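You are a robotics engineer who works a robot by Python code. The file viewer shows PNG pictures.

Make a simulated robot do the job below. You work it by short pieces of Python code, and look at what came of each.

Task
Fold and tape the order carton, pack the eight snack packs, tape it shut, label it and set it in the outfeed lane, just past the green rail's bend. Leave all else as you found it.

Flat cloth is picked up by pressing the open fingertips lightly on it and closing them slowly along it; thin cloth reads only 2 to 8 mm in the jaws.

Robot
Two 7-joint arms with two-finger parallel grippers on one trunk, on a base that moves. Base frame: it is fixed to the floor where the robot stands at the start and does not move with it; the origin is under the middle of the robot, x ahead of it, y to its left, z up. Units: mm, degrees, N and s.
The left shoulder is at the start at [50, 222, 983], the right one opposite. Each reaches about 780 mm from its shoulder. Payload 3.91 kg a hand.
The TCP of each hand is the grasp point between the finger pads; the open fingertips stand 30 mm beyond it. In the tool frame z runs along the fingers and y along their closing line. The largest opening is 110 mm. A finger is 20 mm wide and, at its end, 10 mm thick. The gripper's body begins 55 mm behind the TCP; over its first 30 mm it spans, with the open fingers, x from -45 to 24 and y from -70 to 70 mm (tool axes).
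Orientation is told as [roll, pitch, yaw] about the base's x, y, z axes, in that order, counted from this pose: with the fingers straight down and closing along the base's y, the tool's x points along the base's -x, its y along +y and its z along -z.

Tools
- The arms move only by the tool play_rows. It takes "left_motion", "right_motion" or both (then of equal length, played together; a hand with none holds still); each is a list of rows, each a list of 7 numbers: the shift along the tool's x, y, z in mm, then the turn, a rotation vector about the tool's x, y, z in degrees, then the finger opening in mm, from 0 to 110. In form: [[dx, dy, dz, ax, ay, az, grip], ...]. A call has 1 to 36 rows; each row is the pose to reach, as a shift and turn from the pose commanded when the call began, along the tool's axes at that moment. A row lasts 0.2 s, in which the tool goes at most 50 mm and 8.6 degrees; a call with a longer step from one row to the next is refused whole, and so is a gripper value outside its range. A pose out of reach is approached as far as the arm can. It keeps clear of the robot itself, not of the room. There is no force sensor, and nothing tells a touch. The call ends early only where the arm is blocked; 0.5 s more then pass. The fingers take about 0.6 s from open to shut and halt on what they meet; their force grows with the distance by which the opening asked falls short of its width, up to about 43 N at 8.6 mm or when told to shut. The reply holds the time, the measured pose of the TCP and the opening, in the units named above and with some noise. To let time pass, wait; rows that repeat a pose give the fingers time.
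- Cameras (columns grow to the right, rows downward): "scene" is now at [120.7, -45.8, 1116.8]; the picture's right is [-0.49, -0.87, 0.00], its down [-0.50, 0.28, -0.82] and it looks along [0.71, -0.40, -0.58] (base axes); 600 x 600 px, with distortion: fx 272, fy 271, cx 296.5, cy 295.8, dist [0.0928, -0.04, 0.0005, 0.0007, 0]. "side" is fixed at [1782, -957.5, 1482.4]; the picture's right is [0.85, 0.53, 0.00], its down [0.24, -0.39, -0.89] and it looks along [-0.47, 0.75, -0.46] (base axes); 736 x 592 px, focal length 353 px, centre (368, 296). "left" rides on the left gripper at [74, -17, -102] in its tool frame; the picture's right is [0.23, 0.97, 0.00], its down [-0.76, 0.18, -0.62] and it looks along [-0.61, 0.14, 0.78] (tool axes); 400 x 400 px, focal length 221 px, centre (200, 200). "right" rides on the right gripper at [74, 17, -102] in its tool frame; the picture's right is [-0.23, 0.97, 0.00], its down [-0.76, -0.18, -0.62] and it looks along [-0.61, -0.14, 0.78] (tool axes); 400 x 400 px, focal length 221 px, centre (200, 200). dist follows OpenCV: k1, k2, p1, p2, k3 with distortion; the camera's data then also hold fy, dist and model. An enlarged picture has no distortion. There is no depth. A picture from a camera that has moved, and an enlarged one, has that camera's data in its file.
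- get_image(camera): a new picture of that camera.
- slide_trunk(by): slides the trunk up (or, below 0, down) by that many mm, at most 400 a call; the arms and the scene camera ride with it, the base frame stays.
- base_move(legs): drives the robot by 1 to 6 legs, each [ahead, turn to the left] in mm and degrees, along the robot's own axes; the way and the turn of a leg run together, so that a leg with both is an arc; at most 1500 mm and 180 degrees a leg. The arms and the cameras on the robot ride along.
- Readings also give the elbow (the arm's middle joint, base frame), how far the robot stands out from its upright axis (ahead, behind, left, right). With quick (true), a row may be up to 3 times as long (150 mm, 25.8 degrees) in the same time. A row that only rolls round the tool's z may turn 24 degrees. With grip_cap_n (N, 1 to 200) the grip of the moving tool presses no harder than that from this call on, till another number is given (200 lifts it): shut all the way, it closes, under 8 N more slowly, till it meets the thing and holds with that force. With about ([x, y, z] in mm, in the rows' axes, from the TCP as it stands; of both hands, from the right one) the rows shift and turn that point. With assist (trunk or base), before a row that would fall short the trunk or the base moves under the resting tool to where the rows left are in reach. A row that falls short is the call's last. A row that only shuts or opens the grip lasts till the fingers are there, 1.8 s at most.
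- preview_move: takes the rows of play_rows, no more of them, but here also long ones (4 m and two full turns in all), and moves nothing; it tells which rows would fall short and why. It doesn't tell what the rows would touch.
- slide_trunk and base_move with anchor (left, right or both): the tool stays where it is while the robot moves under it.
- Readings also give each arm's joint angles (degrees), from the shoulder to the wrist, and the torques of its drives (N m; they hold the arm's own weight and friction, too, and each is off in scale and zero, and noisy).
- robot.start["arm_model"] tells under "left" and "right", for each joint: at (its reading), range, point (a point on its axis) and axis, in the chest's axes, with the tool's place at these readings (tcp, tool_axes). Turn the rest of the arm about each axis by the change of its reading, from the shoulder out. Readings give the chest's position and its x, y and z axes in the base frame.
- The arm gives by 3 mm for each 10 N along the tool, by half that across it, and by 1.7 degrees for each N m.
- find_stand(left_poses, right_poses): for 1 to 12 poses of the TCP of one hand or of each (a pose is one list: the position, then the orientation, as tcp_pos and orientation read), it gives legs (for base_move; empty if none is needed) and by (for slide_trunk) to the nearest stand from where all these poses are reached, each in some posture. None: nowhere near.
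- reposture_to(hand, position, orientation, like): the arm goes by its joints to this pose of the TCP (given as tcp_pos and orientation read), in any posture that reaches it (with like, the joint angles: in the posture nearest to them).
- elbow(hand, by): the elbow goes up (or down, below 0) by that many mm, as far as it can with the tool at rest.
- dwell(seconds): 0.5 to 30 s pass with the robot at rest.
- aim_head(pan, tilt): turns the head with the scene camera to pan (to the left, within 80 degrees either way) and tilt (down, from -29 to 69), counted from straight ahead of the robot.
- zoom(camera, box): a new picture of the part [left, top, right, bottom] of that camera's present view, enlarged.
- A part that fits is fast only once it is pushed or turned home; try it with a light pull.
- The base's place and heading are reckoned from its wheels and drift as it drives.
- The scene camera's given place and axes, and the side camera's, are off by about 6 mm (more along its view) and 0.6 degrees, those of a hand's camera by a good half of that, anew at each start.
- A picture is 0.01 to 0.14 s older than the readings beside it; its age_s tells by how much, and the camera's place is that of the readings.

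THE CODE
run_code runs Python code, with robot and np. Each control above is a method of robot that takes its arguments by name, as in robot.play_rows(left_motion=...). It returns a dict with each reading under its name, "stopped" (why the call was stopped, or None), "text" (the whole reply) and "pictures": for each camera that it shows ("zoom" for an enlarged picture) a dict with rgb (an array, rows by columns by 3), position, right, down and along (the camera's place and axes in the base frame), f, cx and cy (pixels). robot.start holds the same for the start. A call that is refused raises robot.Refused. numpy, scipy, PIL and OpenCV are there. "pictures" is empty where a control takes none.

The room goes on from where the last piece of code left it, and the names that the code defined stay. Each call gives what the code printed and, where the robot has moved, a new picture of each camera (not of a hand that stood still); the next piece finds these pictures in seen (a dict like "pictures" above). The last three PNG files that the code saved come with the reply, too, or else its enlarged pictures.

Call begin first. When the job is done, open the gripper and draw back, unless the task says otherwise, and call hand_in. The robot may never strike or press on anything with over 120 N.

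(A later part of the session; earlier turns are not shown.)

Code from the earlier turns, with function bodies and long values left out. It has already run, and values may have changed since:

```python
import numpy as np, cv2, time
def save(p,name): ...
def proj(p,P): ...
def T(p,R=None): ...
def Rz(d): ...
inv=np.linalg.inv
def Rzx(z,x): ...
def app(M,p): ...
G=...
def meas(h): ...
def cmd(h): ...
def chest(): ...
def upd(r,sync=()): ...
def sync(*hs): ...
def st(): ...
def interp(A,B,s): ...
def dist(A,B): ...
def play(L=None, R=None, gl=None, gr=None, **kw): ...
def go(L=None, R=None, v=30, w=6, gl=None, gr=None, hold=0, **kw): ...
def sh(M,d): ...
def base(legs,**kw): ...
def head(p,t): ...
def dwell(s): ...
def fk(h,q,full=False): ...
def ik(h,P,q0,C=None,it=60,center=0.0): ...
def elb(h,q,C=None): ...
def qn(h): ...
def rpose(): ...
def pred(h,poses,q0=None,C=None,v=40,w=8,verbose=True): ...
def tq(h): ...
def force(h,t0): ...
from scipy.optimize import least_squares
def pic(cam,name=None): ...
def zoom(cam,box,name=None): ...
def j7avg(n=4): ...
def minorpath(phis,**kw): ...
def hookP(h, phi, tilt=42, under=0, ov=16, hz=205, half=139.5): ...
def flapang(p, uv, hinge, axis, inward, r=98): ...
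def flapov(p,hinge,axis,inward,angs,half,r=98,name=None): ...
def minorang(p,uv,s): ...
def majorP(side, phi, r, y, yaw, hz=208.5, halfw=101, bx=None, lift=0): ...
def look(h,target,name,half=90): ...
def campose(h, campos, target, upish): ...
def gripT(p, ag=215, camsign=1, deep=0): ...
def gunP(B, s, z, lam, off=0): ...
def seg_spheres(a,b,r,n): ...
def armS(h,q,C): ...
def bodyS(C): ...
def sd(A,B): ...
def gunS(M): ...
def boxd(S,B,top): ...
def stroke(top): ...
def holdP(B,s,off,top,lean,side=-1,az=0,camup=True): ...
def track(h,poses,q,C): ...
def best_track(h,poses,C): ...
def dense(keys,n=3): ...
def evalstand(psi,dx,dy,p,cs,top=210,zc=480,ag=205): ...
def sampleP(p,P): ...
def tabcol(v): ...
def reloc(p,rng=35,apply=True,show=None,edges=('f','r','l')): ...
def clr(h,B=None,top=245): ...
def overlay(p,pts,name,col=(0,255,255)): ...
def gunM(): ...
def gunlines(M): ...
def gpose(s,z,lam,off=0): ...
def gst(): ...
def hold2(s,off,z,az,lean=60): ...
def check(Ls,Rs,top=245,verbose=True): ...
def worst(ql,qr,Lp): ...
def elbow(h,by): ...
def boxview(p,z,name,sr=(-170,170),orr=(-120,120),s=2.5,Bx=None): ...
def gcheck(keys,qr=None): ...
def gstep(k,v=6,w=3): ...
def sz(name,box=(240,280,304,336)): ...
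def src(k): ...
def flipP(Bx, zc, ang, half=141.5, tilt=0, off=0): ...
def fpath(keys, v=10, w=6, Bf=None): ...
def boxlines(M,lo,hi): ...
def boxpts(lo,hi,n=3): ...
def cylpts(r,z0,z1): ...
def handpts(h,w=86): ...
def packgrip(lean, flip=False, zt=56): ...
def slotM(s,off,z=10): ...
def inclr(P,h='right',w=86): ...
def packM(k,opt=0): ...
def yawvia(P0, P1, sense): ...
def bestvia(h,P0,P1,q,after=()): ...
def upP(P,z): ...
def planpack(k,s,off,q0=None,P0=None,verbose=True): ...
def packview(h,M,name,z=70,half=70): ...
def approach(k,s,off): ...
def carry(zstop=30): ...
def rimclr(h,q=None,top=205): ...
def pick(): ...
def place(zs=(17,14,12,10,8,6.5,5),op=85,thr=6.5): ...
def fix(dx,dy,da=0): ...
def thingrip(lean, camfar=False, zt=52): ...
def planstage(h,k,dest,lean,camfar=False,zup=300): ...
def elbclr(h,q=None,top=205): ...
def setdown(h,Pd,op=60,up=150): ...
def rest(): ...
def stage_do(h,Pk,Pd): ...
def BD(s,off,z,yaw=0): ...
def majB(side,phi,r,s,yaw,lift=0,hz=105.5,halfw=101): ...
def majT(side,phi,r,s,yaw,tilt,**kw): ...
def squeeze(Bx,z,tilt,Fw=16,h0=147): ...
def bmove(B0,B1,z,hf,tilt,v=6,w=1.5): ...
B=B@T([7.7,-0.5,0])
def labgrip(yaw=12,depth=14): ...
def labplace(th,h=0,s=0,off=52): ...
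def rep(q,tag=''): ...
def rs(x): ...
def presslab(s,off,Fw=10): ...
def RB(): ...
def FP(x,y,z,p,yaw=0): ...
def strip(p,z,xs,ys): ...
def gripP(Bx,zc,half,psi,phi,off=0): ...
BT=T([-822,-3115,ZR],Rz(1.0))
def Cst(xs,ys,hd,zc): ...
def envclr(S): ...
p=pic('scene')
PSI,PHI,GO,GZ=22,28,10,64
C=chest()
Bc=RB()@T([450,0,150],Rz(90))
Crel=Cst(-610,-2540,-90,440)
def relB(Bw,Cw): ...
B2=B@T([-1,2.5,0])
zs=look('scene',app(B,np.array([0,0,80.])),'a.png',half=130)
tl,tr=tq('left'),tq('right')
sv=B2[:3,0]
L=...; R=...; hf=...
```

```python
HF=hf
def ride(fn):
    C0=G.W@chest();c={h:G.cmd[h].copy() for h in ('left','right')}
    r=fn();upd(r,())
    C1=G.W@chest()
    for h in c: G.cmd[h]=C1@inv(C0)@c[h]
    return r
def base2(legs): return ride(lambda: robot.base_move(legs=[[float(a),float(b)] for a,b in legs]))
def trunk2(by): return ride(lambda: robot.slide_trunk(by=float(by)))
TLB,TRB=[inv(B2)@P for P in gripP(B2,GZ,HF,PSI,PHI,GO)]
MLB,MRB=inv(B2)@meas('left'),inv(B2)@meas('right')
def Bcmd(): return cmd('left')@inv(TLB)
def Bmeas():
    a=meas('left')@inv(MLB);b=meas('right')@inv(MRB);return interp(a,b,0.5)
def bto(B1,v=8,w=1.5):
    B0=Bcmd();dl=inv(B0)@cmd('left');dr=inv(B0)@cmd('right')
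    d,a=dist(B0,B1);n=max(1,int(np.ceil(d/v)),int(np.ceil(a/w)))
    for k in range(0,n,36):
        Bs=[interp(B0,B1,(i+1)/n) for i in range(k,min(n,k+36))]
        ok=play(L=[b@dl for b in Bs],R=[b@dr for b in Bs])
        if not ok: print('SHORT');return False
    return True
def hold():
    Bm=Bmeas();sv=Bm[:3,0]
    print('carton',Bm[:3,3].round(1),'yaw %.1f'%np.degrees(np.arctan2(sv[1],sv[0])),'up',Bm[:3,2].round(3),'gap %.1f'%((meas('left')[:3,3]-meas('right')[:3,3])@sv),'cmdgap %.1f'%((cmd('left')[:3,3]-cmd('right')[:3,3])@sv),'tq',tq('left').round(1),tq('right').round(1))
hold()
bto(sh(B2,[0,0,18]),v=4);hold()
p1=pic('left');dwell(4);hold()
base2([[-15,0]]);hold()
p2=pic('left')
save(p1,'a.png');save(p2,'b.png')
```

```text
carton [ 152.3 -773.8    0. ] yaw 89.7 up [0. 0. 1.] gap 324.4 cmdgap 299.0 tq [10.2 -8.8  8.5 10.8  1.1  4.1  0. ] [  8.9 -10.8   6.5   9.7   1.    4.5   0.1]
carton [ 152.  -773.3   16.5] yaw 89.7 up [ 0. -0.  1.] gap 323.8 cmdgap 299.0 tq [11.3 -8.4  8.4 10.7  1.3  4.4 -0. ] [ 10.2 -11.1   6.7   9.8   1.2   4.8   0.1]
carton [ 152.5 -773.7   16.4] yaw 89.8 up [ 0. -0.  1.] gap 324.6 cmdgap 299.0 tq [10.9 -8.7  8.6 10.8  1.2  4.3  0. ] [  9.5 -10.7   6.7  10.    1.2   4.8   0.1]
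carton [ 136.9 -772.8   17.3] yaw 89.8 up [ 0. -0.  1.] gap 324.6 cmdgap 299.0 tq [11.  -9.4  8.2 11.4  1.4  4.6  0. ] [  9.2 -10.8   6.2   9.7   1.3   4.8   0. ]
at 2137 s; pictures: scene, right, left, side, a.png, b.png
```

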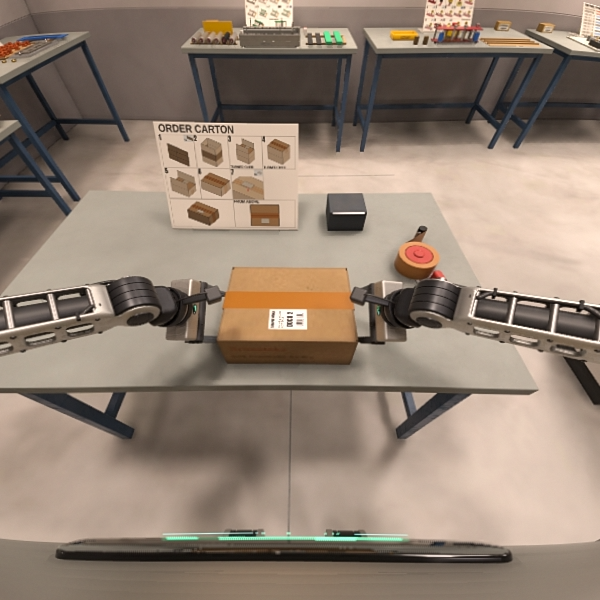

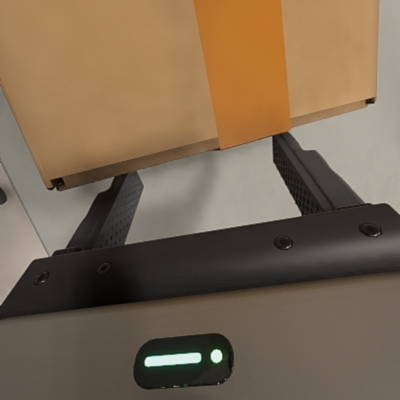

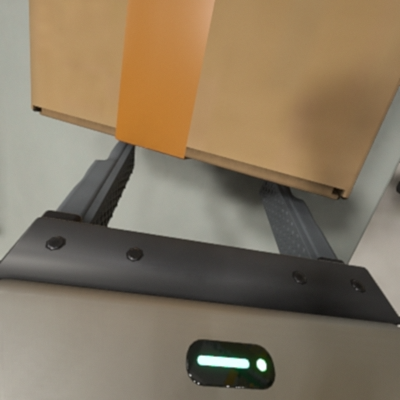

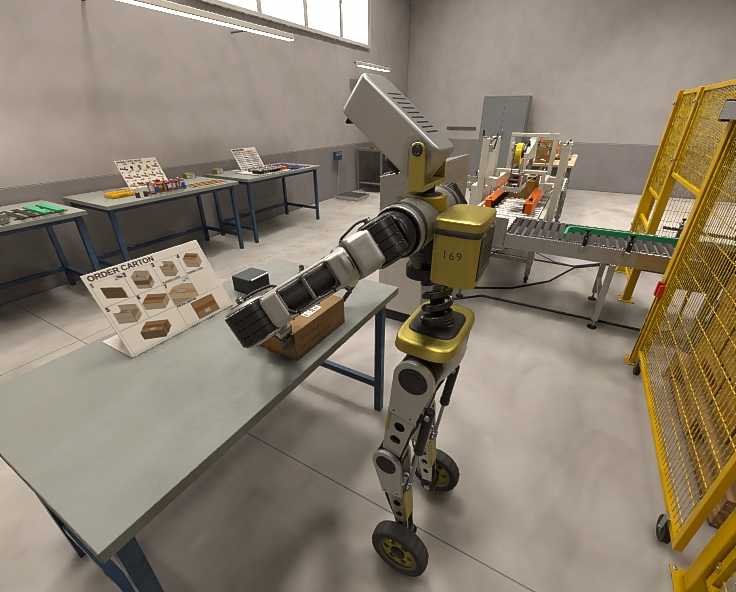

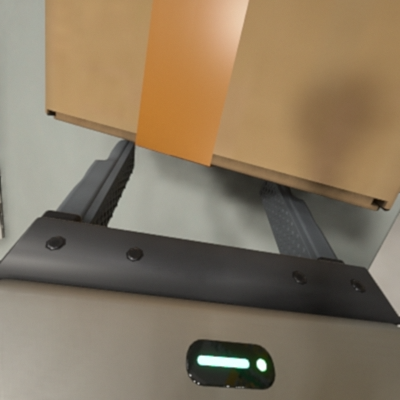

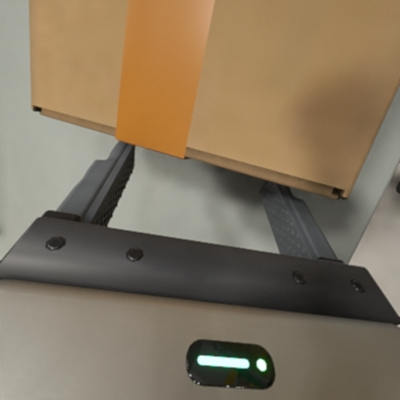

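```python
zs=look('scene',app(B,np.array([0,0,70.])),'a.png',half=110)
sz('b.png',(235,275,365,375))
pl=pic('left');zoom('left',[220,130,340,250],'c.png')
```

```text
at 2137 s; pictures: a.png, b.png, c.png
```

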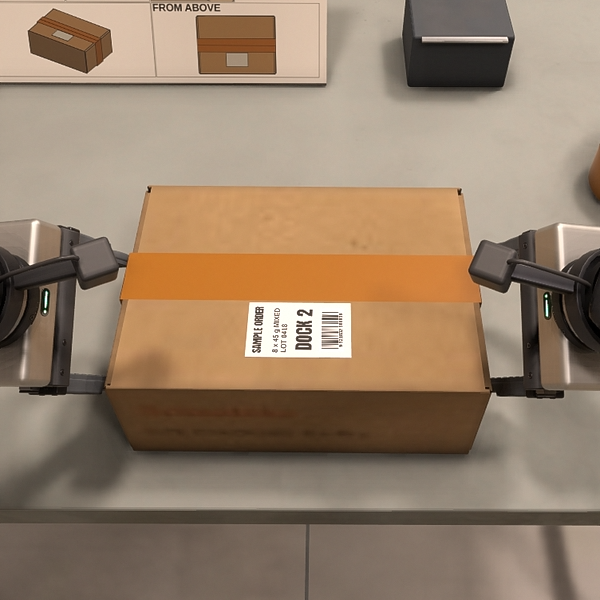

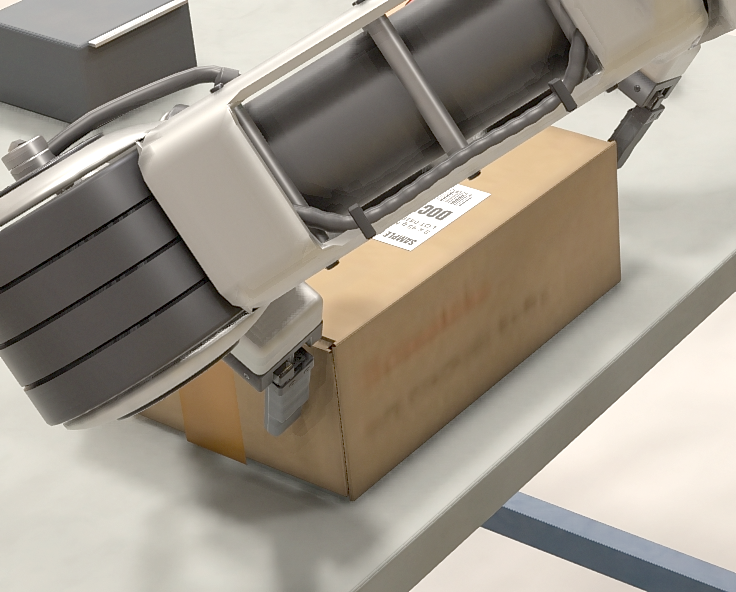

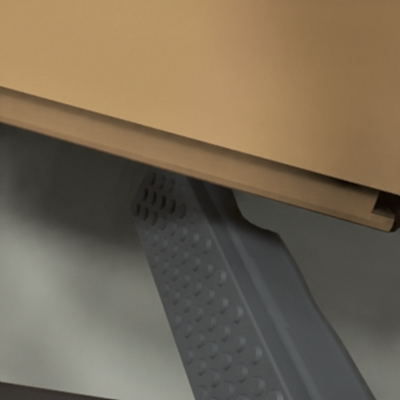

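```python
def tqavg(n=5):
    a=[];b=[]
    for i in range(n):
        dwell(0.5);a.append(tq('left'));b.append(tq('right'))
    return np.mean(a,0),np.mean(b,0)
def wrench(h,t,t0):
    q=qn(h);E,pts,axs=fk(h,q,True)
    tip=app(E,np.array([10,0,30.]))
    J=np.hstack([np.cross(axs,(tip-pts)/1000),axs])
    Wt=np.diag(1/np.array([.4,.4,.3,.3,.08,.08,.04]))
    w=np.linalg.lstsq(Wt@J,Wt@(t-t0),rcond=None)[0]
    return E[:3,:3].T@w[:3],E[:3,:3].T@w[3:]
a,b=tqavg()
print(tl.round(2),a.round(2));print(tr.round(2),b.round(2))
for h,t,t0 in (('left',a,tl),('right',b,tr)):
    F,M=wrench(h,t,t0);print(h,'F tool',F.round(1),'M tool',M.round(2))
Bm=Bmeas()
for h in ('left','right'):
    for sy in (-1,1): print(h,sy,app(inv(Bm),app(meas(h),np.array([10,sy*50,30.]))).round(1))
```

```text
[10.5   3.35  7.3   2.87 -0.24  0.48 -0.06] [10.83 -9.17  8.5  11.43  1.36  4.49  0.01]
[ 8.68  3.04  5.01  2.91 -0.12  0.44 -0.13] [  9.12 -10.62   6.09   9.92   1.27   4.71   0.09]
left F tool [20.6 -0.6  5.8] M tool [-0.19  0.23 -0.06]
right F tool [21.5  3.2 13.7] M tool [0.6  0.05 0.18]
left -1 [142.5 -37.1  84.8]
left 1 [142.5  51.4  38.2]
right -1 [-143.1   52.    38.6]
right 1 [-143.4  -36.2   85.8]
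at 2140 s; pictures: scene, side
```

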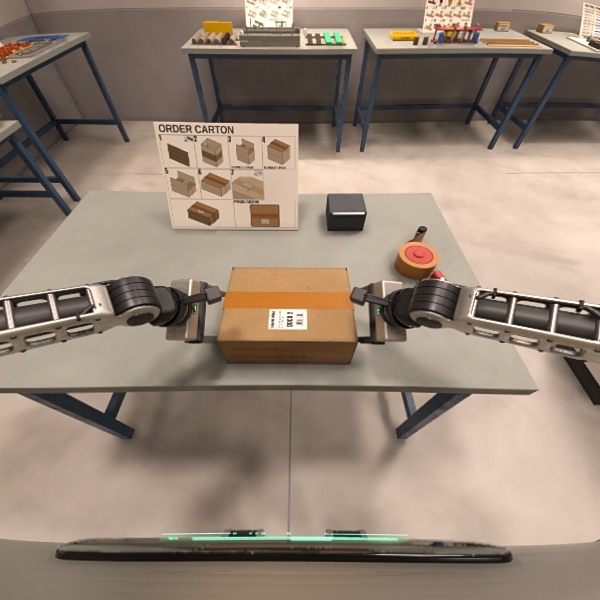

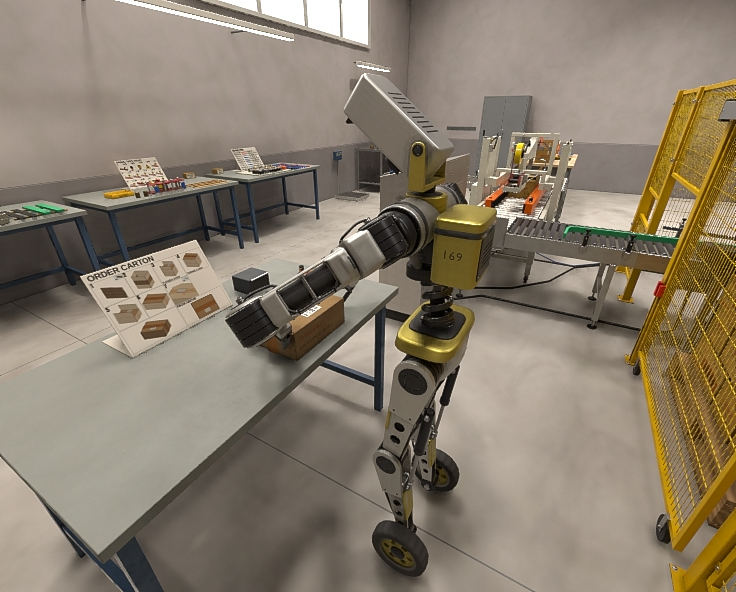

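```python
from scipy.spatial.transform import Rotation as Rot
def fitbox(obs,M0):
    def f(x):
        M=M0@T(x[:3],Rot.from_rotvec(np.radians(x[3:])).as_matrix())
        return np.concatenate([proj(p_,app(M,np.array(c,float)))-np.array(uv) for p_,c,uv in obs])
    s_=least_squares(f,np.zeros(6));return s_.x,f(s_.x)
obs=[(zs,(141,-102,108),(147,186)),(zs,(-141,-102,108),(463,188)),(zs,(141,102,108),(105,389)),(zs,(-141,102,108),(492,392)),(zs,(141,102,0),(132,450)),(zs,(-141,102,0),(468,454))]
x,e=fitbox(obs,B2);print(x.round(1),e.round(1))
print('hands',(inv(B2)@Bmeas())[:3,3].round(1))
```

```text
[ 0.3  1.9  1.9 -0.3 -0.5  0.1] [-0.1 -0.8 -0.8  0.5 -0.6 -0.5  0.1  0.4  1.1  0.5  0.3 -0.1]
hands [ 0.9 15.6 17.4]
at 2140 s; pictures: none, as the robot has not moved
```

```python
Bm=Bcmd()
L,R=gripP(Bm,GZ,150,PSI,PHI,GO);go(L=L,R=R,v=4)
L,R=gripP(Bm,GZ,175,PSI,PHI,GO);go(L=L,R=R,v=10); sync('left','right')
res_=[]
for psi,phi in [(45,30),(45,45),(55,30),(55,50),(65,30),(65,55)]:
  for zc in (410,450):
    for xs,hd in [(-620,-90),(-660,-90),(-660,-85),(-700,-90),(-620,-83)]:
        C=Cst(xs,-2545,hd,zc);L,R=gripP(BT,66,142,psi,phi,10)
        ql,dl,al=ik('left',L,np.array([40,20,-60,60,60,-30,100.]),C)
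        qr,dr,ar=ik('right',R,np.array([40,35,-50,50,100,-40,50.]),C)
        e=envclr(np.vstack([armS('left',ql,C),armS('right',qr,C)]))
        res_.append((max(dl,dr,al,ar),psi,phi,zc,xs,hd,ql.round(0),qr.round(0),{k:round(v) for k,v in e.items()}))
for ps_ in (45,55,65):
    for r_ in sorted([r for r in res_ if r[1]==ps_],key=lambda r:(round(r[0]),-min(r[6][3],r[7][3])))[:7]: print(round(r_[0],1),*r_[1:])
```

```text
0.0 45 45 410 -700 -90 [ 32.  19. -54.  58. 100. -23.  55.] [ 37.  30. -34.  29. 119. -59.  18.] {'fence': 59, 'plane': -52, 'rail': 21, 'knob': 142}
0.0 45 45 410 -660 -85 [ 37.   7. -56.  47.  98. -24.  53.] [ 35.  36. -30.  24. 123. -65.  13.] {'fence': 80, 'plane': -52, 'rail': 21, 'knob': 143}
0.0 45 30 410 -700 -90 [ 39.  18. -56.  53.  93. -35.  74.] [ 47.  26. -43.  16. 115. -66.  31.] {'fence': 58, 'plane': -51, 'rail': 35, 'knob': 174}
1.5 45 30 410 -660 -85 [ 42.   4. -57.  42.  92. -35.  71.] [ 47.  32. -40.   8. 117. -72.  24.] {'fence': 84, 'plane': -50, 'rail': 34, 'knob': 178}
4.0 45 45 410 -660 -90 [ 35.  15. -58.  55.  96. -20.  60.] [ 46.  27. -32.   8. 119. -68.   8.] {'fence': 88, 'plane': -49, 'rail': 19, 'knob': 152}
6.7 45 45 410 -620 -83 [ 39.  -2. -58.  39.  99. -22.  49.] [ 41.  36. -28.   8. 123. -72.   6.] {'fence': 109, 'plane': -46, 'rail': 18, 'knob': 152}
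10.1 45 30 410 -660 -90 [ 39.  13. -57.  51.  89. -33.  78.] [ 50.  27. -39.   9. 112. -70.  26.] {'fence': 82, 'plane': -44, 'rail': 31, 'knob': 175}
19.7 55 50 410 -700 -90 [ 31.  11. -37.  42. 114. -41.  22.] [ 43.  24. -28.  11. 119. -73.   3.] {'fence': 70, 'plane': -63, 'rail': 17, 'knob': 147}
24.4 55 30 410 -700 -90 [ 39.  12. -46.  37. 109. -47.  48.] [ 48.  25. -36.  11. 113. -74.  26.] {'fence': 61, 'plane': -60, 'rail': 25, 'knob': 171}
23.6 55 50 410 -660 -85 [ 38.  -2. -38.  27. 113. -41.  16.] [ 39.  32. -25.  11. 122. -76.   2.] {'fence': 88, 'plane': -59, 'rail': 15, 'knob': 145}
27.8 55 30 410 -660 -85 [ 48.  -5. -45.  14. 110. -49.  38.] [ 46.  32. -33.   7. 115. -79.  22.] {'fence': 82, 'plane': -59, 'rail': 24, 'knob': 173}
36.4 55 30 410 -660 -90 [ 40.   7. -47.  35. 107. -44.  50.] [ 48.  28. -33.   9. 110. -77.  24.] {'fence': 79, 'plane': -55, 'rail': 20, 'knob': 168}
38.5 55 30 410 -620 -83 [ 49. -13. -37.   8. 101. -46.  37.] [ 43.  38. -32.   9. 118. -81.  21.] {'fence': 101, 'plane': -51, 'rail': 22, 'knob': 170}
42.5 55 30 450 -700 -90 [ 45.   0. -33.   8. 108. -53.  28.] [ 45.  24. -34.  10. 113. -72.  23.] {'fence': 51, 'plane': -53, 'rail': 21, 'knob': 179}
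51.0 65 30 410 -700 -90 [ 47.   2. -29.   7. 108. -64.  26.] [ 46.  26. -36.  12. 118. -81.  24.] {'fence': 61, 'plane': -67, 'rail': 14, 'knob': 164}
54.4 65 30 410 -660 -85 [ 47.  -5. -33.  11. 107. -58.  31.] [ 42.  34. -34.  13. 122. -84.  23.] {'fence': 78, 'plane': -61, 'rail': 17, 'knob': 163}
63.0 65 30 410 -660 -90 [ 48.  -3. -27.   6. 107. -60.  27.] [ 45.  30. -36.  15. 119. -82.  25.] {'fence': 76, 'plane': -56, 'rail': 14, 'knob': 158}
65.7 65 30 410 -620 -83 [ 48. -12. -34.   7. 106. -54.  30.] [ 39.  40. -33.  15. 124. -85.  23.] {'fence': 96, 'plane': -50, 'rail': 18, 'knob': 160}
69.8 65 30 450 -700 -90 [ 44.   0. -12.   8.  93. -62.  24.] [ 41.  26. -34.  16. 117. -77.  24.] {'fence': 47, 'plane': -56, 'rail': 18, 'knob': 168}
75.2 65 55 410 -700 -90 [ 43.   1. -23.   8. 115. -62.  -5.] [ 50.  21. -29.   2. 121. -85. -10.] {'fence': 71, 'plane': -50, 'rail': 46, 'knob': 170}
76.5 65 55 410 -660 -90 [ 43.  -3. -22.   8. 114. -58.  -5.] [ 49.  25. -30.   2. 122. -86.  -8.] {'fence': 90, 'plane': -46, 'rail': 32, 'knob': 161}
at 2143 s; pictures: scene, right, left, side
```

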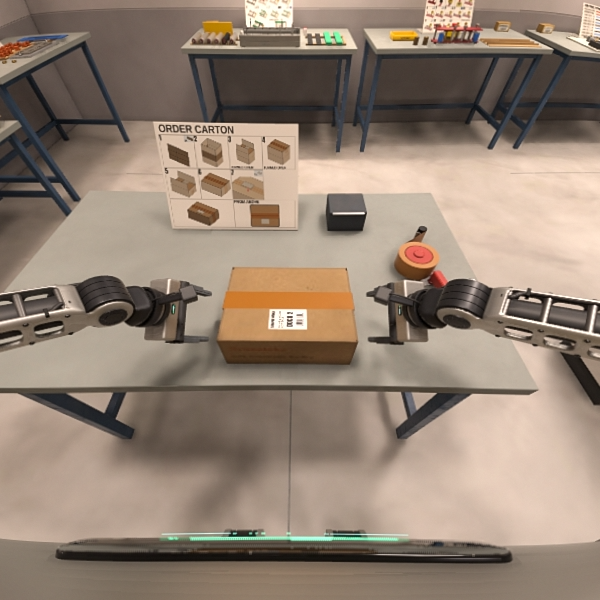

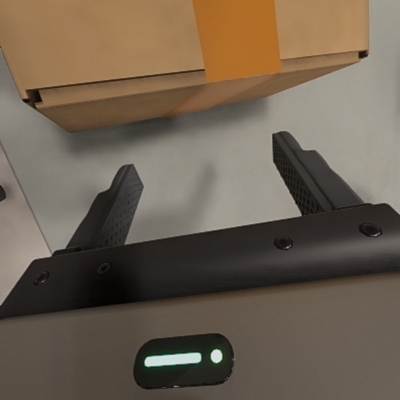

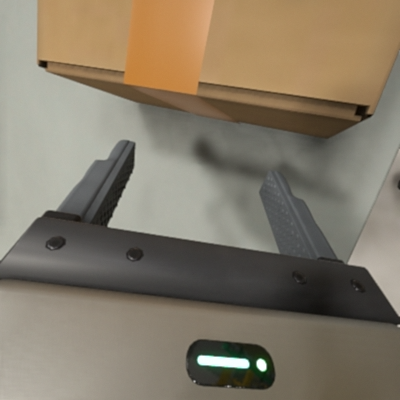

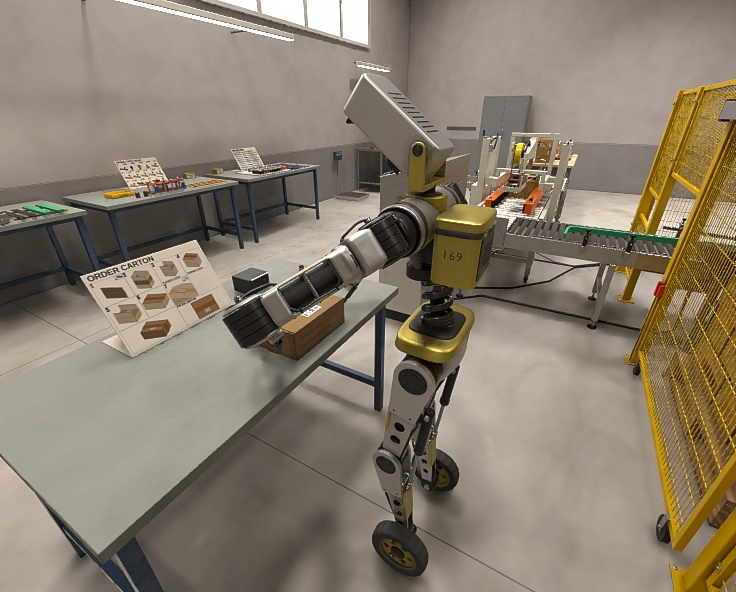

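```python
def padG(Bx,zc,half,psi,phi,off=0,w=110):
    out=[]
    for sg in (1,-1):
        n=np.array([-sg,0,0.]);a=np.radians(phi);d=np.array([0,-np.sin(a),-np.cos(a)]);b=np.radians(psi)
        zt=d*np.cos(b)+n*np.sin(b);u=n*np.cos(b)-d*np.sin(b);xt=np.array([0,np.cos(a),-np.sin(a)])
        out.append(Bx@T(np.array([sg*half,off,zc])-30*zt+w/2*u,Rzx(zt,xt)))
    return out
res_=[]
for psi,phi in [(34,20),(34,28),(34,36)]:
  for zc in (410,440,470):
    for xs,hd in [(-600,-90),(-630,-90),(-660,-90),(-600,-96)]:
        C=Cst(xs,-2540,hd,zc);L,R=padG(BT,66,142,psi,phi,8)
        ql,dl,al=ik('left',L,np.array([40,20,-60,60,60,-30,30.]),C)
        qr,dr,ar=ik('right',R,np.array([40,35,-50,50,100,-40,-30.]),C)
        e=envclr(np.vstack([armS('left',ql,C),armS('right',qr,C)]))
        res_.append((max(dl,dr,al,ar),psi,phi,zc,xs,hd,ql.round(0),qr.round(0),{k:round(v) for k,v in e.items()}))
for ph in (20,28,36):
    for r_ in sorted([r for r in res_ if r[2]==ph],key=lambda r:(round(r[0]),-min(r[6][3],r[7][3])))[:9]: print(round(r_[0],1),*r_[1:])
P=padG(np.eye(4),66,142,34,28,8)[0]
for nm,pt in [('outer tip',(0,55,30)),('inner tip',(10,-55,30)),('inner tip',(-10,-55,30)),('cam',(97,-17,-102)),('cam2',(85,-17,-80)),('body',(24,70,-55)),('body',(24,-70,-55)),('body',(-45,-70,-55))]:
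    print(nm,app(P,np.array(pt,float)).round(0))
```

```text
0.0 34 20 410 -660 -90 [ 48.   7. -64.  57.  62. -45.  30.] [ 45.  40. -55.  54. 100. -56. -17.] {'fence': 33, 'plane': 11, 'rail': 66, 'knob': 169}
0.0 34 20 410 -630 -90 [ 49.   2. -64.  52.  60. -44.  31.] [ 45.  41. -53.  49. 102. -59. -22.] {'fence': 54, 'plane': 34, 'rail': 66, 'knob': 169}
0.0 34 20 440 -660 -90 [ 47.   4. -64.  49.  65. -41.  24.] [ 44.  36. -54.  46. 101. -55. -23.] {'fence': 38, 'plane': 29, 'rail': 66, 'knob': 169}
0.0 34 20 410 -600 -90 [ 50.  -4. -65.  45.  60. -42.  31.] [ 46.  40. -51.  43. 104. -63. -28.] {'fence': 80, 'plane': 34, 'rail': 66, 'knob': 169}
0.0 34 20 440 -630 -90 [ 48.  -1. -65.  43.  64. -40.  24.] [ 45.  36. -52.  40. 103. -59. -29.] {'fence': 64, 'plane': 34, 'rail': 66, 'knob': 169}
0.0 34 20 470 -660 -90 [ 46.   0. -65.  39.  71. -37.  15.] [ 44.  31. -52.  36. 103. -55. -31.] {'fence': 55, 'plane': 34, 'rail': 66, 'knob': 169}
0.0 34 20 440 -600 -90 [ 49.  -8. -65.  35.  65. -38.  23.] [ 47.  35. -50.  32. 105. -62. -36.] {'fence': 96, 'plane': 34, 'rail': 66, 'knob': 169}
0.0 34 20 410 -600 -96 [ 47.   6. -63.  56.  55. -44.  39.] [ 54.  28. -54.  28. 102. -66. -34.] {'fence': 104, 'plane': 34, 'rail': 66, 'knob': 169}
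0.0 34 20 470 -630 -90 [ 48.  -6. -64.  31.  71. -35.  13.] [ 46.  30. -51.  27. 105. -59. -38.] {'fence': 88, 'plane': 34, 'rail': 66, 'knob': 169}
0.0 34 28 410 -660 -90 [ 45.  10. -66.  64.  51. -38.  36.] [ 38.  44. -52.  62. 101. -48. -21.] {'fence': 29, 'plane': -3, 'rail': 46, 'knob': 149}
0.0 34 28 410 -630 -90 [ 45.   5. -67.  59.  49. -38.  38.] [ 38.  44. -49.  57. 104. -51. -27.] {'fence': 47, 'plane': 24, 'rail': 46, 'knob': 149}
0.0 34 28 440 -660 -90 [ 43.   7. -66.  56.  54. -34.  31.] [ 37.  39. -51.  54. 102. -47. -27.] {'fence': 30, 'plane': 14, 'rail': 46, 'knob': 149}
0.0 34 28 410 -600 -90 [ 46.  -1. -67.  53.  48. -37.  39.] [ 39.  44. -47.  52. 106. -54. -33.] {'fence': 70, 'plane': 34, 'rail': 46, 'knob': 149}
0.0 34 28 440 -630 -90 [ 44.   2. -68.  51.  53. -33.  32.] [ 38.  40. -48.  49. 105. -51. -33.] {'fence': 53, 'plane': 34, 'rail': 46, 'knob': 149}
0.0 34 28 470 -660 -90 [ 42.   4. -67.  48.  60. -29.  22.] [ 37.  35. -49.  45. 104. -47. -35.] {'fence': 40, 'plane': 34, 'rail': 46, 'knob': 149}
0.0 34 28 440 -600 -90 [ 46.  -4. -68.  45.  52. -32.  33.] [ 39.  40. -47.  43. 107. -55. -39.] {'fence': 80, 'plane': 34, 'rail': 46, 'knob': 149}
0.0 34 28 410 -600 -96 [ 43.   8. -64.  63.  43. -39.  46.] [ 47.  34. -51.  42. 103. -58. -36.] {'fence': 88, 'plane': 34, 'rail': 46, 'knob': 149}
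0.0 34 28 470 -630 -90 [ 44.  -2. -68.  42.  59. -28.  23.] [ 39.  35. -47.  39. 107. -51. -41.] {'fence': 67, 'plane': 34, 'rail': 46, 'knob': 149}
0.0 34 36 410 -660 -90 [ 40.  11. -65.  68.  38. -33.  41.] [ 32.  45. -48.  67. 103. -40. -28.] {'fence': 33, 'plane': -10, 'rail': 26, 'knob': 132}
0.0 34 36 410 -630 -90 [ 41.   6. -66.  64.  35. -33.  43.] [ 32.  46. -45.  62. 106. -43. -34.] {'fence': 49, 'plane': 17, 'rail': 26, 'knob': 132}
0.0 34 36 440 -660 -90 [ 39.   9. -66.  61.  41. -28.  37.] [ 31.  41. -46.  59. 105. -40. -35.] {'fence': 32, 'plane': 7, 'rail': 26, 'knob': 132}
0.0 34 36 410 -600 -90 [ 42.   1. -66.  59.  33. -32.  45.] [ 32.  46. -43.  57. 109. -47. -40.] {'fence': 69, 'plane': 33, 'rail': 26, 'knob': 132}
0.0 34 36 440 -630 -90 [ 40.   4. -67.  56.  38. -28.  39.] [ 31.  41. -44.  55. 108. -44. -41.] {'fence': 52, 'plane': 33, 'rail': 26, 'knob': 132}
0.0 34 36 470 -660 -90 [ 39.   6. -68.  52.  46. -22.  31.] [ 31.  36. -45.  50. 107. -41. -44.] {'fence': 39, 'plane': 27, 'rail': 26, 'knob': 132}
0.0 34 36 410 -600 -96 [ 39.   8. -63.  67.  28. -35.  51.] [ 40.  37. -47.  49. 106. -51. -42.] {'fence': 85, 'plane': 33, 'rail': 26, 'knob': 132}
0.0 34 36 440 -600 -90 [ 41.  -2. -67.  50.  36. -27.  40.] [ 32.  41. -42.  49. 111. -48. -47.] {'fence': 76, 'plane': 33, 'rail': 26, 'knob': 132}
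0.0 34 36 470 -630 -90 [ 40.   0. -68.  47.  44. -21.  33.] [ 32.  36. -42.  45. 110. -45. -49.] {'fence': 63, 'plane': 33, 'rail': 26, 'knob': 132}
outer tip [142.   8.  66.]
inner tip [ 51.  46. 116.]
inner tip [ 51.  28. 125.]
cam [156. 164. 153.]
cam2 [144. 145. 142.]
body [202.  58. 110.]
body [ 86.  95. 179.]
body [ 86.  34. 211.]
at 2143 s; pictures: none, as the robot has not moved
```

```python
PSI,PHI,GO,GZ=36,25,4,66
go(L=sh(cmd('left'),[0,20,130]),R=sh(cmd('right'),[0,-20,130]),v=20)
L,R=padG(B2,GZ,165,PSI,PHI,GO)
a=pred('left',[sh(L,[0,0,110]),L]);b=pred('right',[sh(R,[0,0,110]),R]);assert a[1]<1.5 and b[1]<1.5
go(L=sh(L,[0,0,110]),R=sh(R,[0,0,110]),v=20,w=6,gl=110,gr=110); sync('left','right')
go(L=sh(L,[0,0,20]),R=sh(R,[0,0,20]),v=15); sync('left','right')
go(L=L,R=R,v=6)
L,R=padG(B2,GZ,150,PSI,PHI,GO);go(L=L,R=R,v=6); st()
zs=look('scene',app(B,np.array([0,0,80.])),'a.png',half=130)
```

```text
left [ 71.  61. -89. 110.  86. -36.  37.] err 0.0 minmargin 27 elb [-131. -317.  430.]
left [ 59.  54. -94.  98.  84. -24.  28.] err 0.0 minmargin 27 elb [-120. -338.  384.]
right [  80.   56. -101.  112.   80.  -31.   49.] err 0.0 minmargin 25 elb [ -105. -1246.   449.]
right [  68.   49. -105.   99.   73.  -19.   45.] err 0.0 minmargin 25 elb [  -94. -1223.   399.]
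left pos [ 126.6 -650.9  117.5] z [ 0.35 -0.59 -0.73] y [ 0.25  0.81 -0.54] w 109.9 err [ 1.6 -0.4  0.2] aerr [-0.4 -0.3  0.3] q [ 58.  52. -92.  98.  79. -24.  33.]
right pos [ 125.3 -896.4  117.7] z [ 0.35  0.58 -0.74] y [-0.24  0.81  0.53] w 109.6 err [1.5 0.4 0.4] aerr [-0.4  0.  -0.2] q [ 61.  48. -96.  99.  68. -24.  47.]
chest [-334.6 -788.6  483.1] hd -0.0 t 2152.9
at 2153 s; pictures: scene, right, left, side, a.png
```

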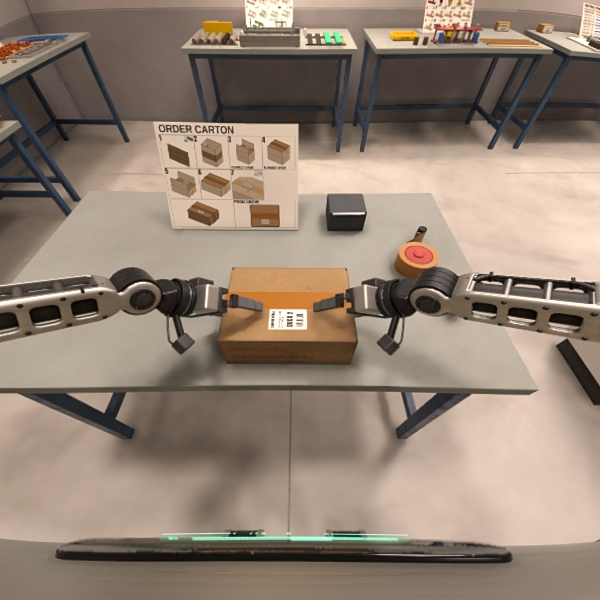

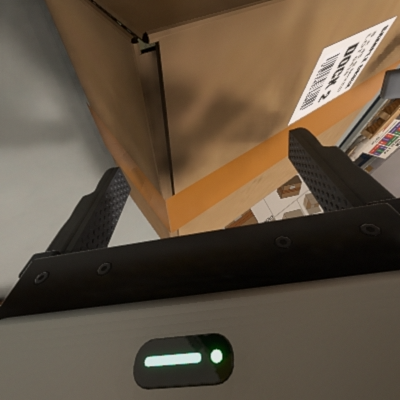

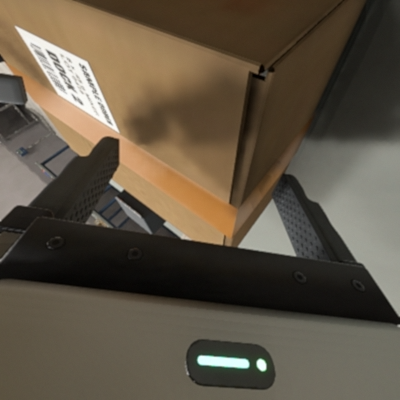

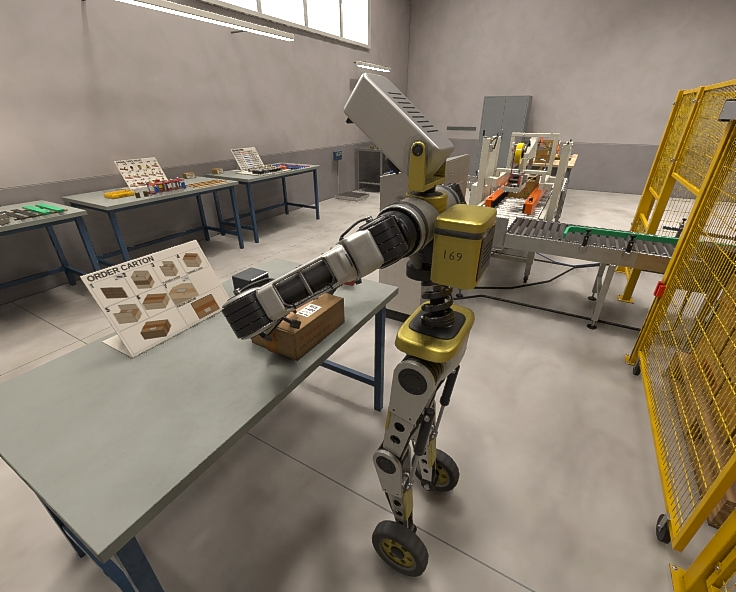

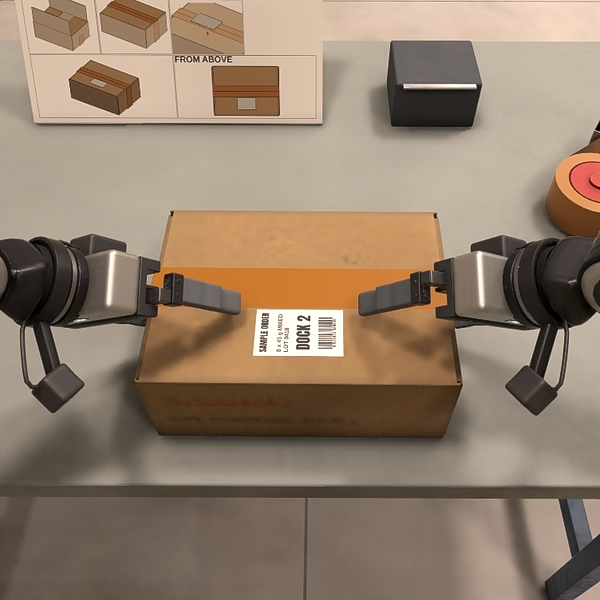

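```python
hf=148.5
L,R=padG(B2,GZ,hf,PSI,PHI,GO);play(L=[L],R=[R])
tl,tr=tq('left'),tq('right');sv=B2[:3,0]
while hf>124:
    hf-=1.5
    L,R=padG(B2,GZ,hf,PSI,PHI,GO);play(L=[L],R=[R])
    Fl,Fr=force('left',tl),force('right',tr)
    gap=(meas('left')[:3,3]-meas('right')[:3,3])@sv
    print(hf,Fl.round(1),Fr.round(1),'gap %.1f'%gap)
    if (-Fl@sv+Fr@sv)/2>19.5: break
st()
HF=hf
TLB,TRB=[inv(B2)@P for P in padG(B2,GZ,HF,PSI,PHI,GO)]
MLB,MRB=inv(B2)@meas('left'),inv(B2)@meas('right')
for h,sy in (('left',1),('right',-1)):
    print(h,'outer',app(inv(B2),app(meas(h),np.array([0,sy*55,30.]))).round(1),'inner',app(inv(B2),app(meas(h),np.array([10,-sy*55,30.]))).round(1))
p0=pic('left','a.png')
bto(sh(B2,[0,0,18]),v=4);hold();print(force('left',tl).round(1),force('right',tr).round(1))
p1=pic('left','b.png')
zs=look('scene',app(B,np.array([0,0,70.])),'c.png',half=110)
print([proj(zs,app(Bmeas(),np.array(c,float))).round(0) for c in [(141,-102,108),(-141,-102,108),(141,102,108),(-141,102,108),(141,102,0),(-141,102,0)]])
```

```text
147.0 [ 2.6 -1.8 -2.1] [-0.6  0.1  0.6] gap 239.8
145.5 [ 2.  -0.9 -1.3] [0.2 0.3 0.3] gap 239.1
144.0 [ 1.6 -1.8 -0.5] [-0.6 -0.5  0.6] gap 234.5
142.5 [ 1.7 -2.3 -0.2] [ 0.6  1.5 -0.2] gap 232.7
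141.0 [ 1.9 -5.3 -0.6] [-0.2  3.2 -0.3] gap 232.1
139.5 [ 4.1 -8.4 -2.9] [ 1.   6.2 -1.2] gap 231.8
138.0 [ 3.3 -8.6 -1.9] [ 2.6  8.3 -2.6] gap 231.0
136.5 [  3.6 -10.1  -0.5] [ 1.4 10.6 -0.7] gap 230.1
135.0 [  3.5 -12.3  -0.9] [-1.1 10.7  0.6] gap 230.4
133.5 [  1.7 -14.3  -1. ] [ 2.9 15.3 -2.9] gap 230.0
132.0 [  3.9 -16.6  -1.9] [ 3.6 18.2 -3.1] gap 229.6
130.5 [  4.7 -20.2  -4.3] [ 4.8 20.7 -4.6] gap 229.0
left pos [ 127.  -659.1  115.4] z [ 0.35 -0.56 -0.75] y [ 0.23  0.83 -0.51] w 109.9 err [ 2.  10.9 -1.9] aerr [ 1.9 -0.1  1.5] q [ 58.  50. -91.  99.  70. -27.  42.]
right pos [ 126.9 -888.1  117. ] z [ 0.36  0.55 -0.76] y [-0.23  0.84  0.5 ] w 109.6 err [  3.1 -10.8  -0.3] aerr [-2.3  0.  -1.3] q [ 60.  46. -94.  99.  61. -28.  54.]
chest [-335.1 -789.2  483.9] hd -0.0 t 2159.2
left outer [143.7   2.7  65.1] inner [ 52.1  36.8 116.4]
right outer [-143.8    1.5   66.8] inner [-52.   35.9 117.6]
carton [ 152.7 -774.8   15.6] yaw 89.6 up [0.01 0.   1.  ] gap 228.8 cmdgap 207.3 tq [13.6 -6.4  9.7  8.5  1.2  3.4 -0.1] [11.2 -8.   8.1  7.9  1.   3.9 -0.2]
[  3.4 -18.4   2.3] [ 2.  19.5  2.1]
[array([146., 174.]), array([465., 175.]), array([101., 375.]), array([495., 378.]), array([132., 441.]), array([472., 444.])]
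at 2161 s; pictures: scene, right, left, side, a.png, b.png, c.png
```

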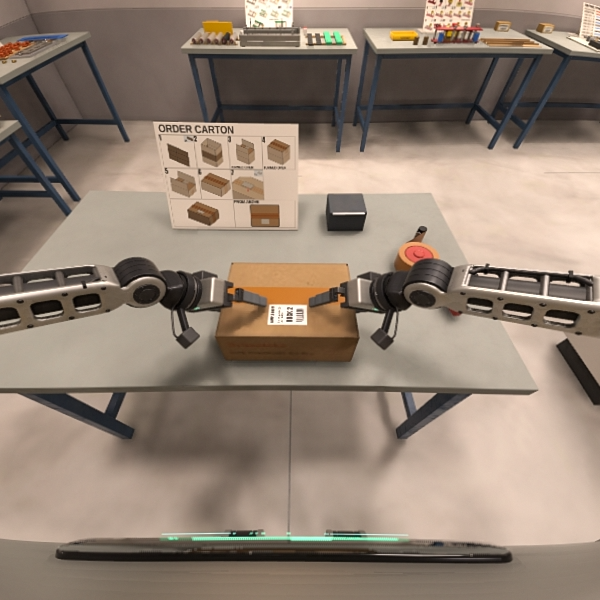

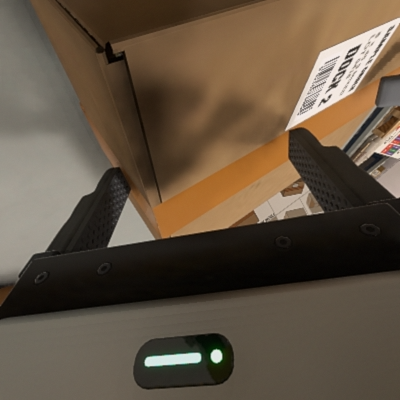

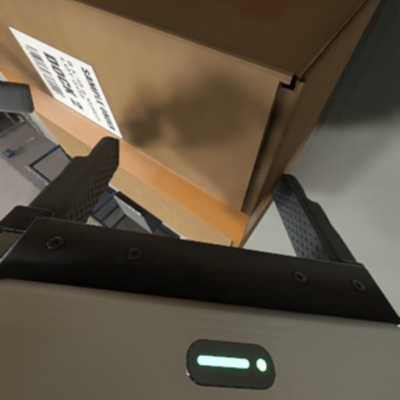

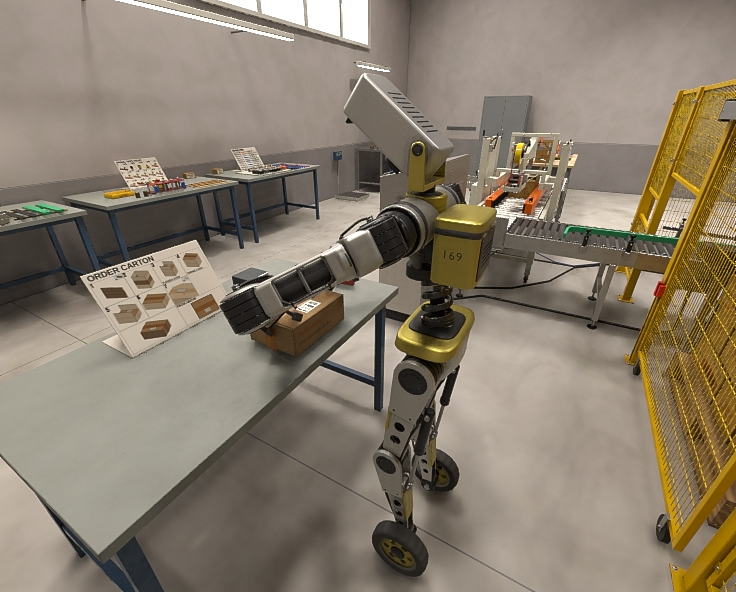

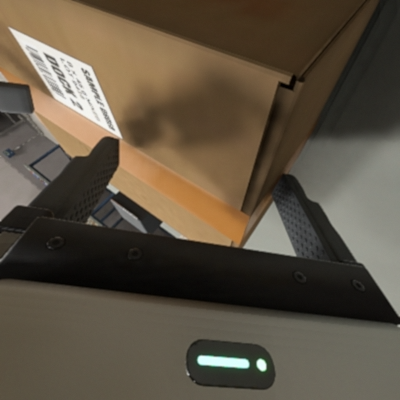

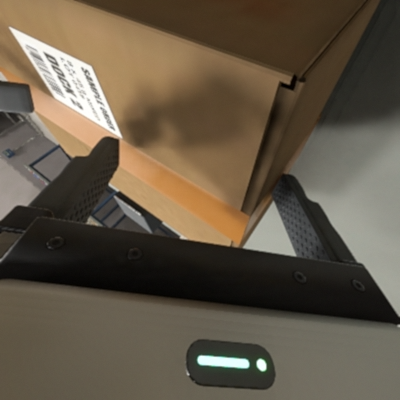

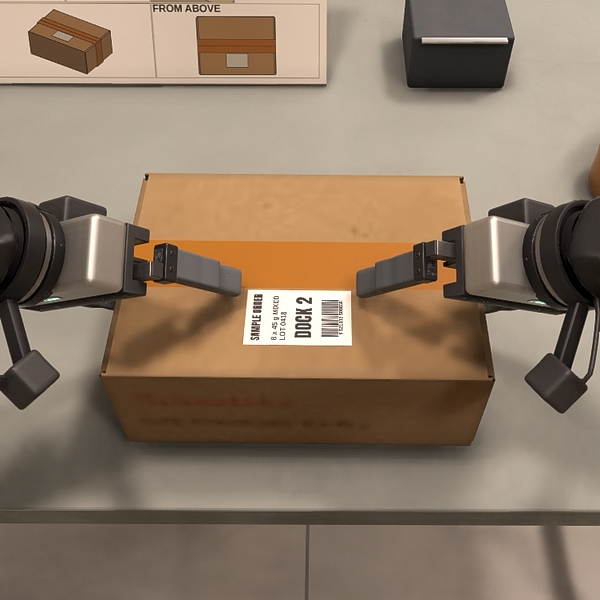

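```python
import cv2
def slip(pa,pb,box=(255,55,325,115)):
    a=cv2.cvtColor(pa['rgb'],cv2.COLOR_RGB2GRAY).astype('f4');b=cv2.cvtColor(pb['rgb'],cv2.COLOR_RGB2GRAY).astype('f4')
    out=[]
    for bx in (box,(30,45,110,125)):
        t=a[bx[1]:bx[3],bx[0]:bx[2]];m=20
        s=b[bx[1]-m:bx[3]+m,bx[0]-m:bx[2]+m]
        r=cv2.matchTemplate(s,t,cv2.TM_CCOEFF_NORMED);_,mx,_,loc=cv2.minMaxLoc(r);out.append((loc[0]-m,loc[1]-m,round(mx,2)))
    return out
G.hl0=p1
dwell(20);print(slip(p1,pic('left')));hold()
base2([[25,0]]);base2([[0,-6]]);base2([[0,6]]);print(slip(p1,pic('left')));hold()
x,y,hd=rpose()
bto(RB()@T([450,0,130],Rz(90)),v=8);print(slip(p1,pic('left')));hold();st()
r=robot.dwell(seconds=0.5);print(r['stands out'])
```

```text
[(0, 0, 0.99), (0, 0, 1.0)]
carton [ 152.6 -774.8   15.4] yaw 89.7 up [0.01 0.   1.  ] gap 228.8 cmdgap 207.3 tq [12.5 -6.5  9.9  9.   1.1  3.3 -0.1] [11.1 -7.8  8.3  7.9  1.   3.8 -0.2]
[(0, 1, 0.99), (0, 1, 0.99)]
carton [ 176.  -775.1   18.7] yaw 89.7 up [0.01 0.   1.  ] gap 228.7 cmdgap 207.3 tq [13.  -5.9  9.9  8.8  1.2  3.3 -0.1] [11.2 -7.9  8.1  7.9  1.   3.9 -0.1]
[(1, 2, 0.89), (-1, 1, 0.97)]
carton [ 140.5 -792.5  134.7] yaw 89.5 up [0. 0. 1.] gap 227.7 cmdgap 207.3 tq [12.3 -6.7 10.2  7.6  1.1  4.5 -0. ] [10.3 -7.9  8.6  7.1  1.4  4.7 -0.1]
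left pos [ 116.  -678.2  251.3] z [ 0.35 -0.55 -0.75] y [ 0.23  0.83 -0.5 ] w 110.0 err [3.4 8.3 4. ] aerr [2.  0.1 1.2] q [ 71.  58. -86. 122.  69. -44.  59.]
right pos [ 114.4 -905.9  251.4] z [ 0.36  0.54 -0.76] y [-0.22  0.84  0.5 ] w 109.7 err [  1.9 -12.1   4.1] aerr [-2.5  0.3 -2. ] q [ 74.  59. -89. 122.  69. -44.  60.]
chest [-309.7 -790.   481.7] hd -0.1 t 2188.2
[460.0, 293.0, 525.0, 527.0]
at 2189 s; pictures: scene, right, left, side
```

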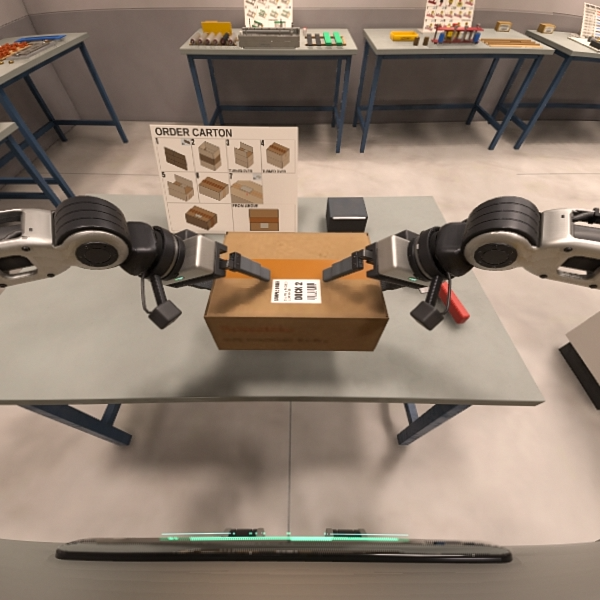

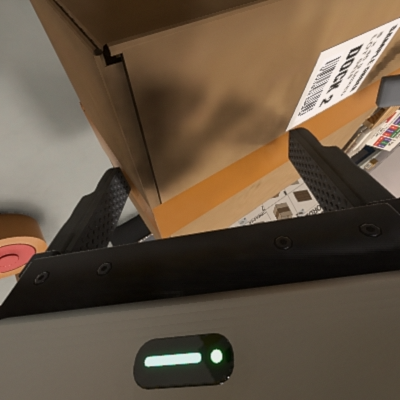

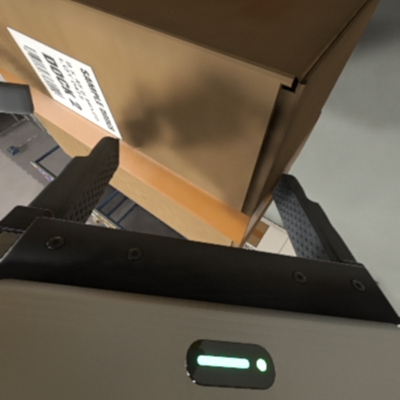

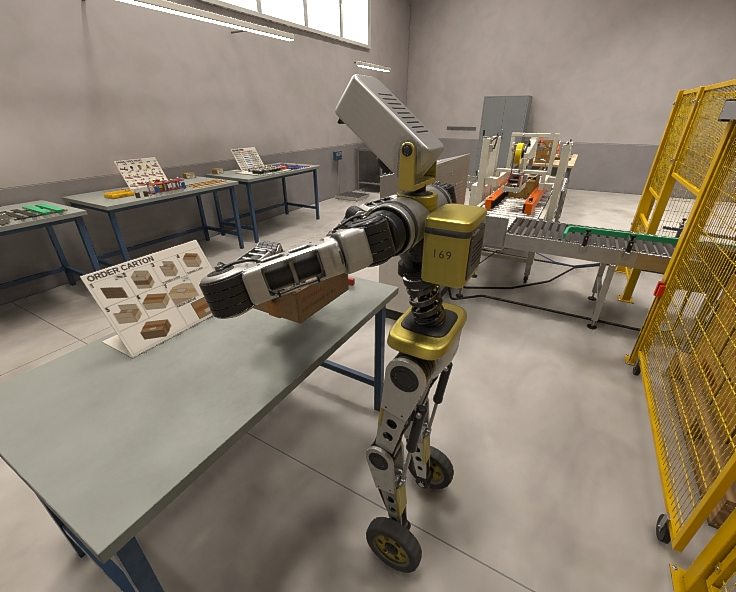

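```python
bto(RB()@T([460,0,10],Rz(90)),v=8);hold()
print(elb('right',qn('right'),chest()).round(0),qn('right'))
r=elbow('right',-50);hold();print(slip(p1,pic('left')))
print(elb('right',qn('right'),chest()).round(0),qn('right'), r['stands out'] if r else '')
print(r['text'][:300] if r else '')
```

```text
carton [ 150.1 -793.7   15.9] yaw 89.6 up [ 0.01 -0.    1.  ] gap 227.4 cmdgap 207.3 tq [12.6 -6.8  9.5  8.8  0.9  3.9 -0.2] [ 9.7 -7.3  7.9  8.4  0.9  4.  -0.1]
[  -91. -1236.   381.] [ 59.   52.5 -92.6 107.3  58.9 -29.9  55.6]
carton [ 150.1 -793.6   15.6] yaw 89.6 up [0.01 0.   1.  ] gap 227.2 cmdgap 207.3 tq [12.6 -5.9  9.8  9.1  0.9  3.9 -0.2] [ 9.2 -6.3  6.   9.4  1.7  3.7 -0.2]
[(-1, 3, 0.99), (-1, 2, 0.97)]
[ -121. -1229.   334.] [ 41.   50.6 -69.7 107.4  59.1 -40.2  45.4] [470.0, 293.0, 504.0, 510.0]
t: 2193.5
left_tcp_pos: [1001.2, -269.2, 891.6]
left_orientation: [-33.9, -24.7, -179.6]
left_width: 110.0
left_joint angles: [58.1, 51.3, -91.3, 106.9, 58.7, -30.5, 55.5]
left_joint torques: [12.63, -5.92, 9.85, 9.1, 0.93, 3.94, -0.22]
left_elbow: [1216.3, -601.0, 1132.9]
right_tcp_pos: [1002.5, -4
at 2193 s; pictures: scene, right, left, side
```

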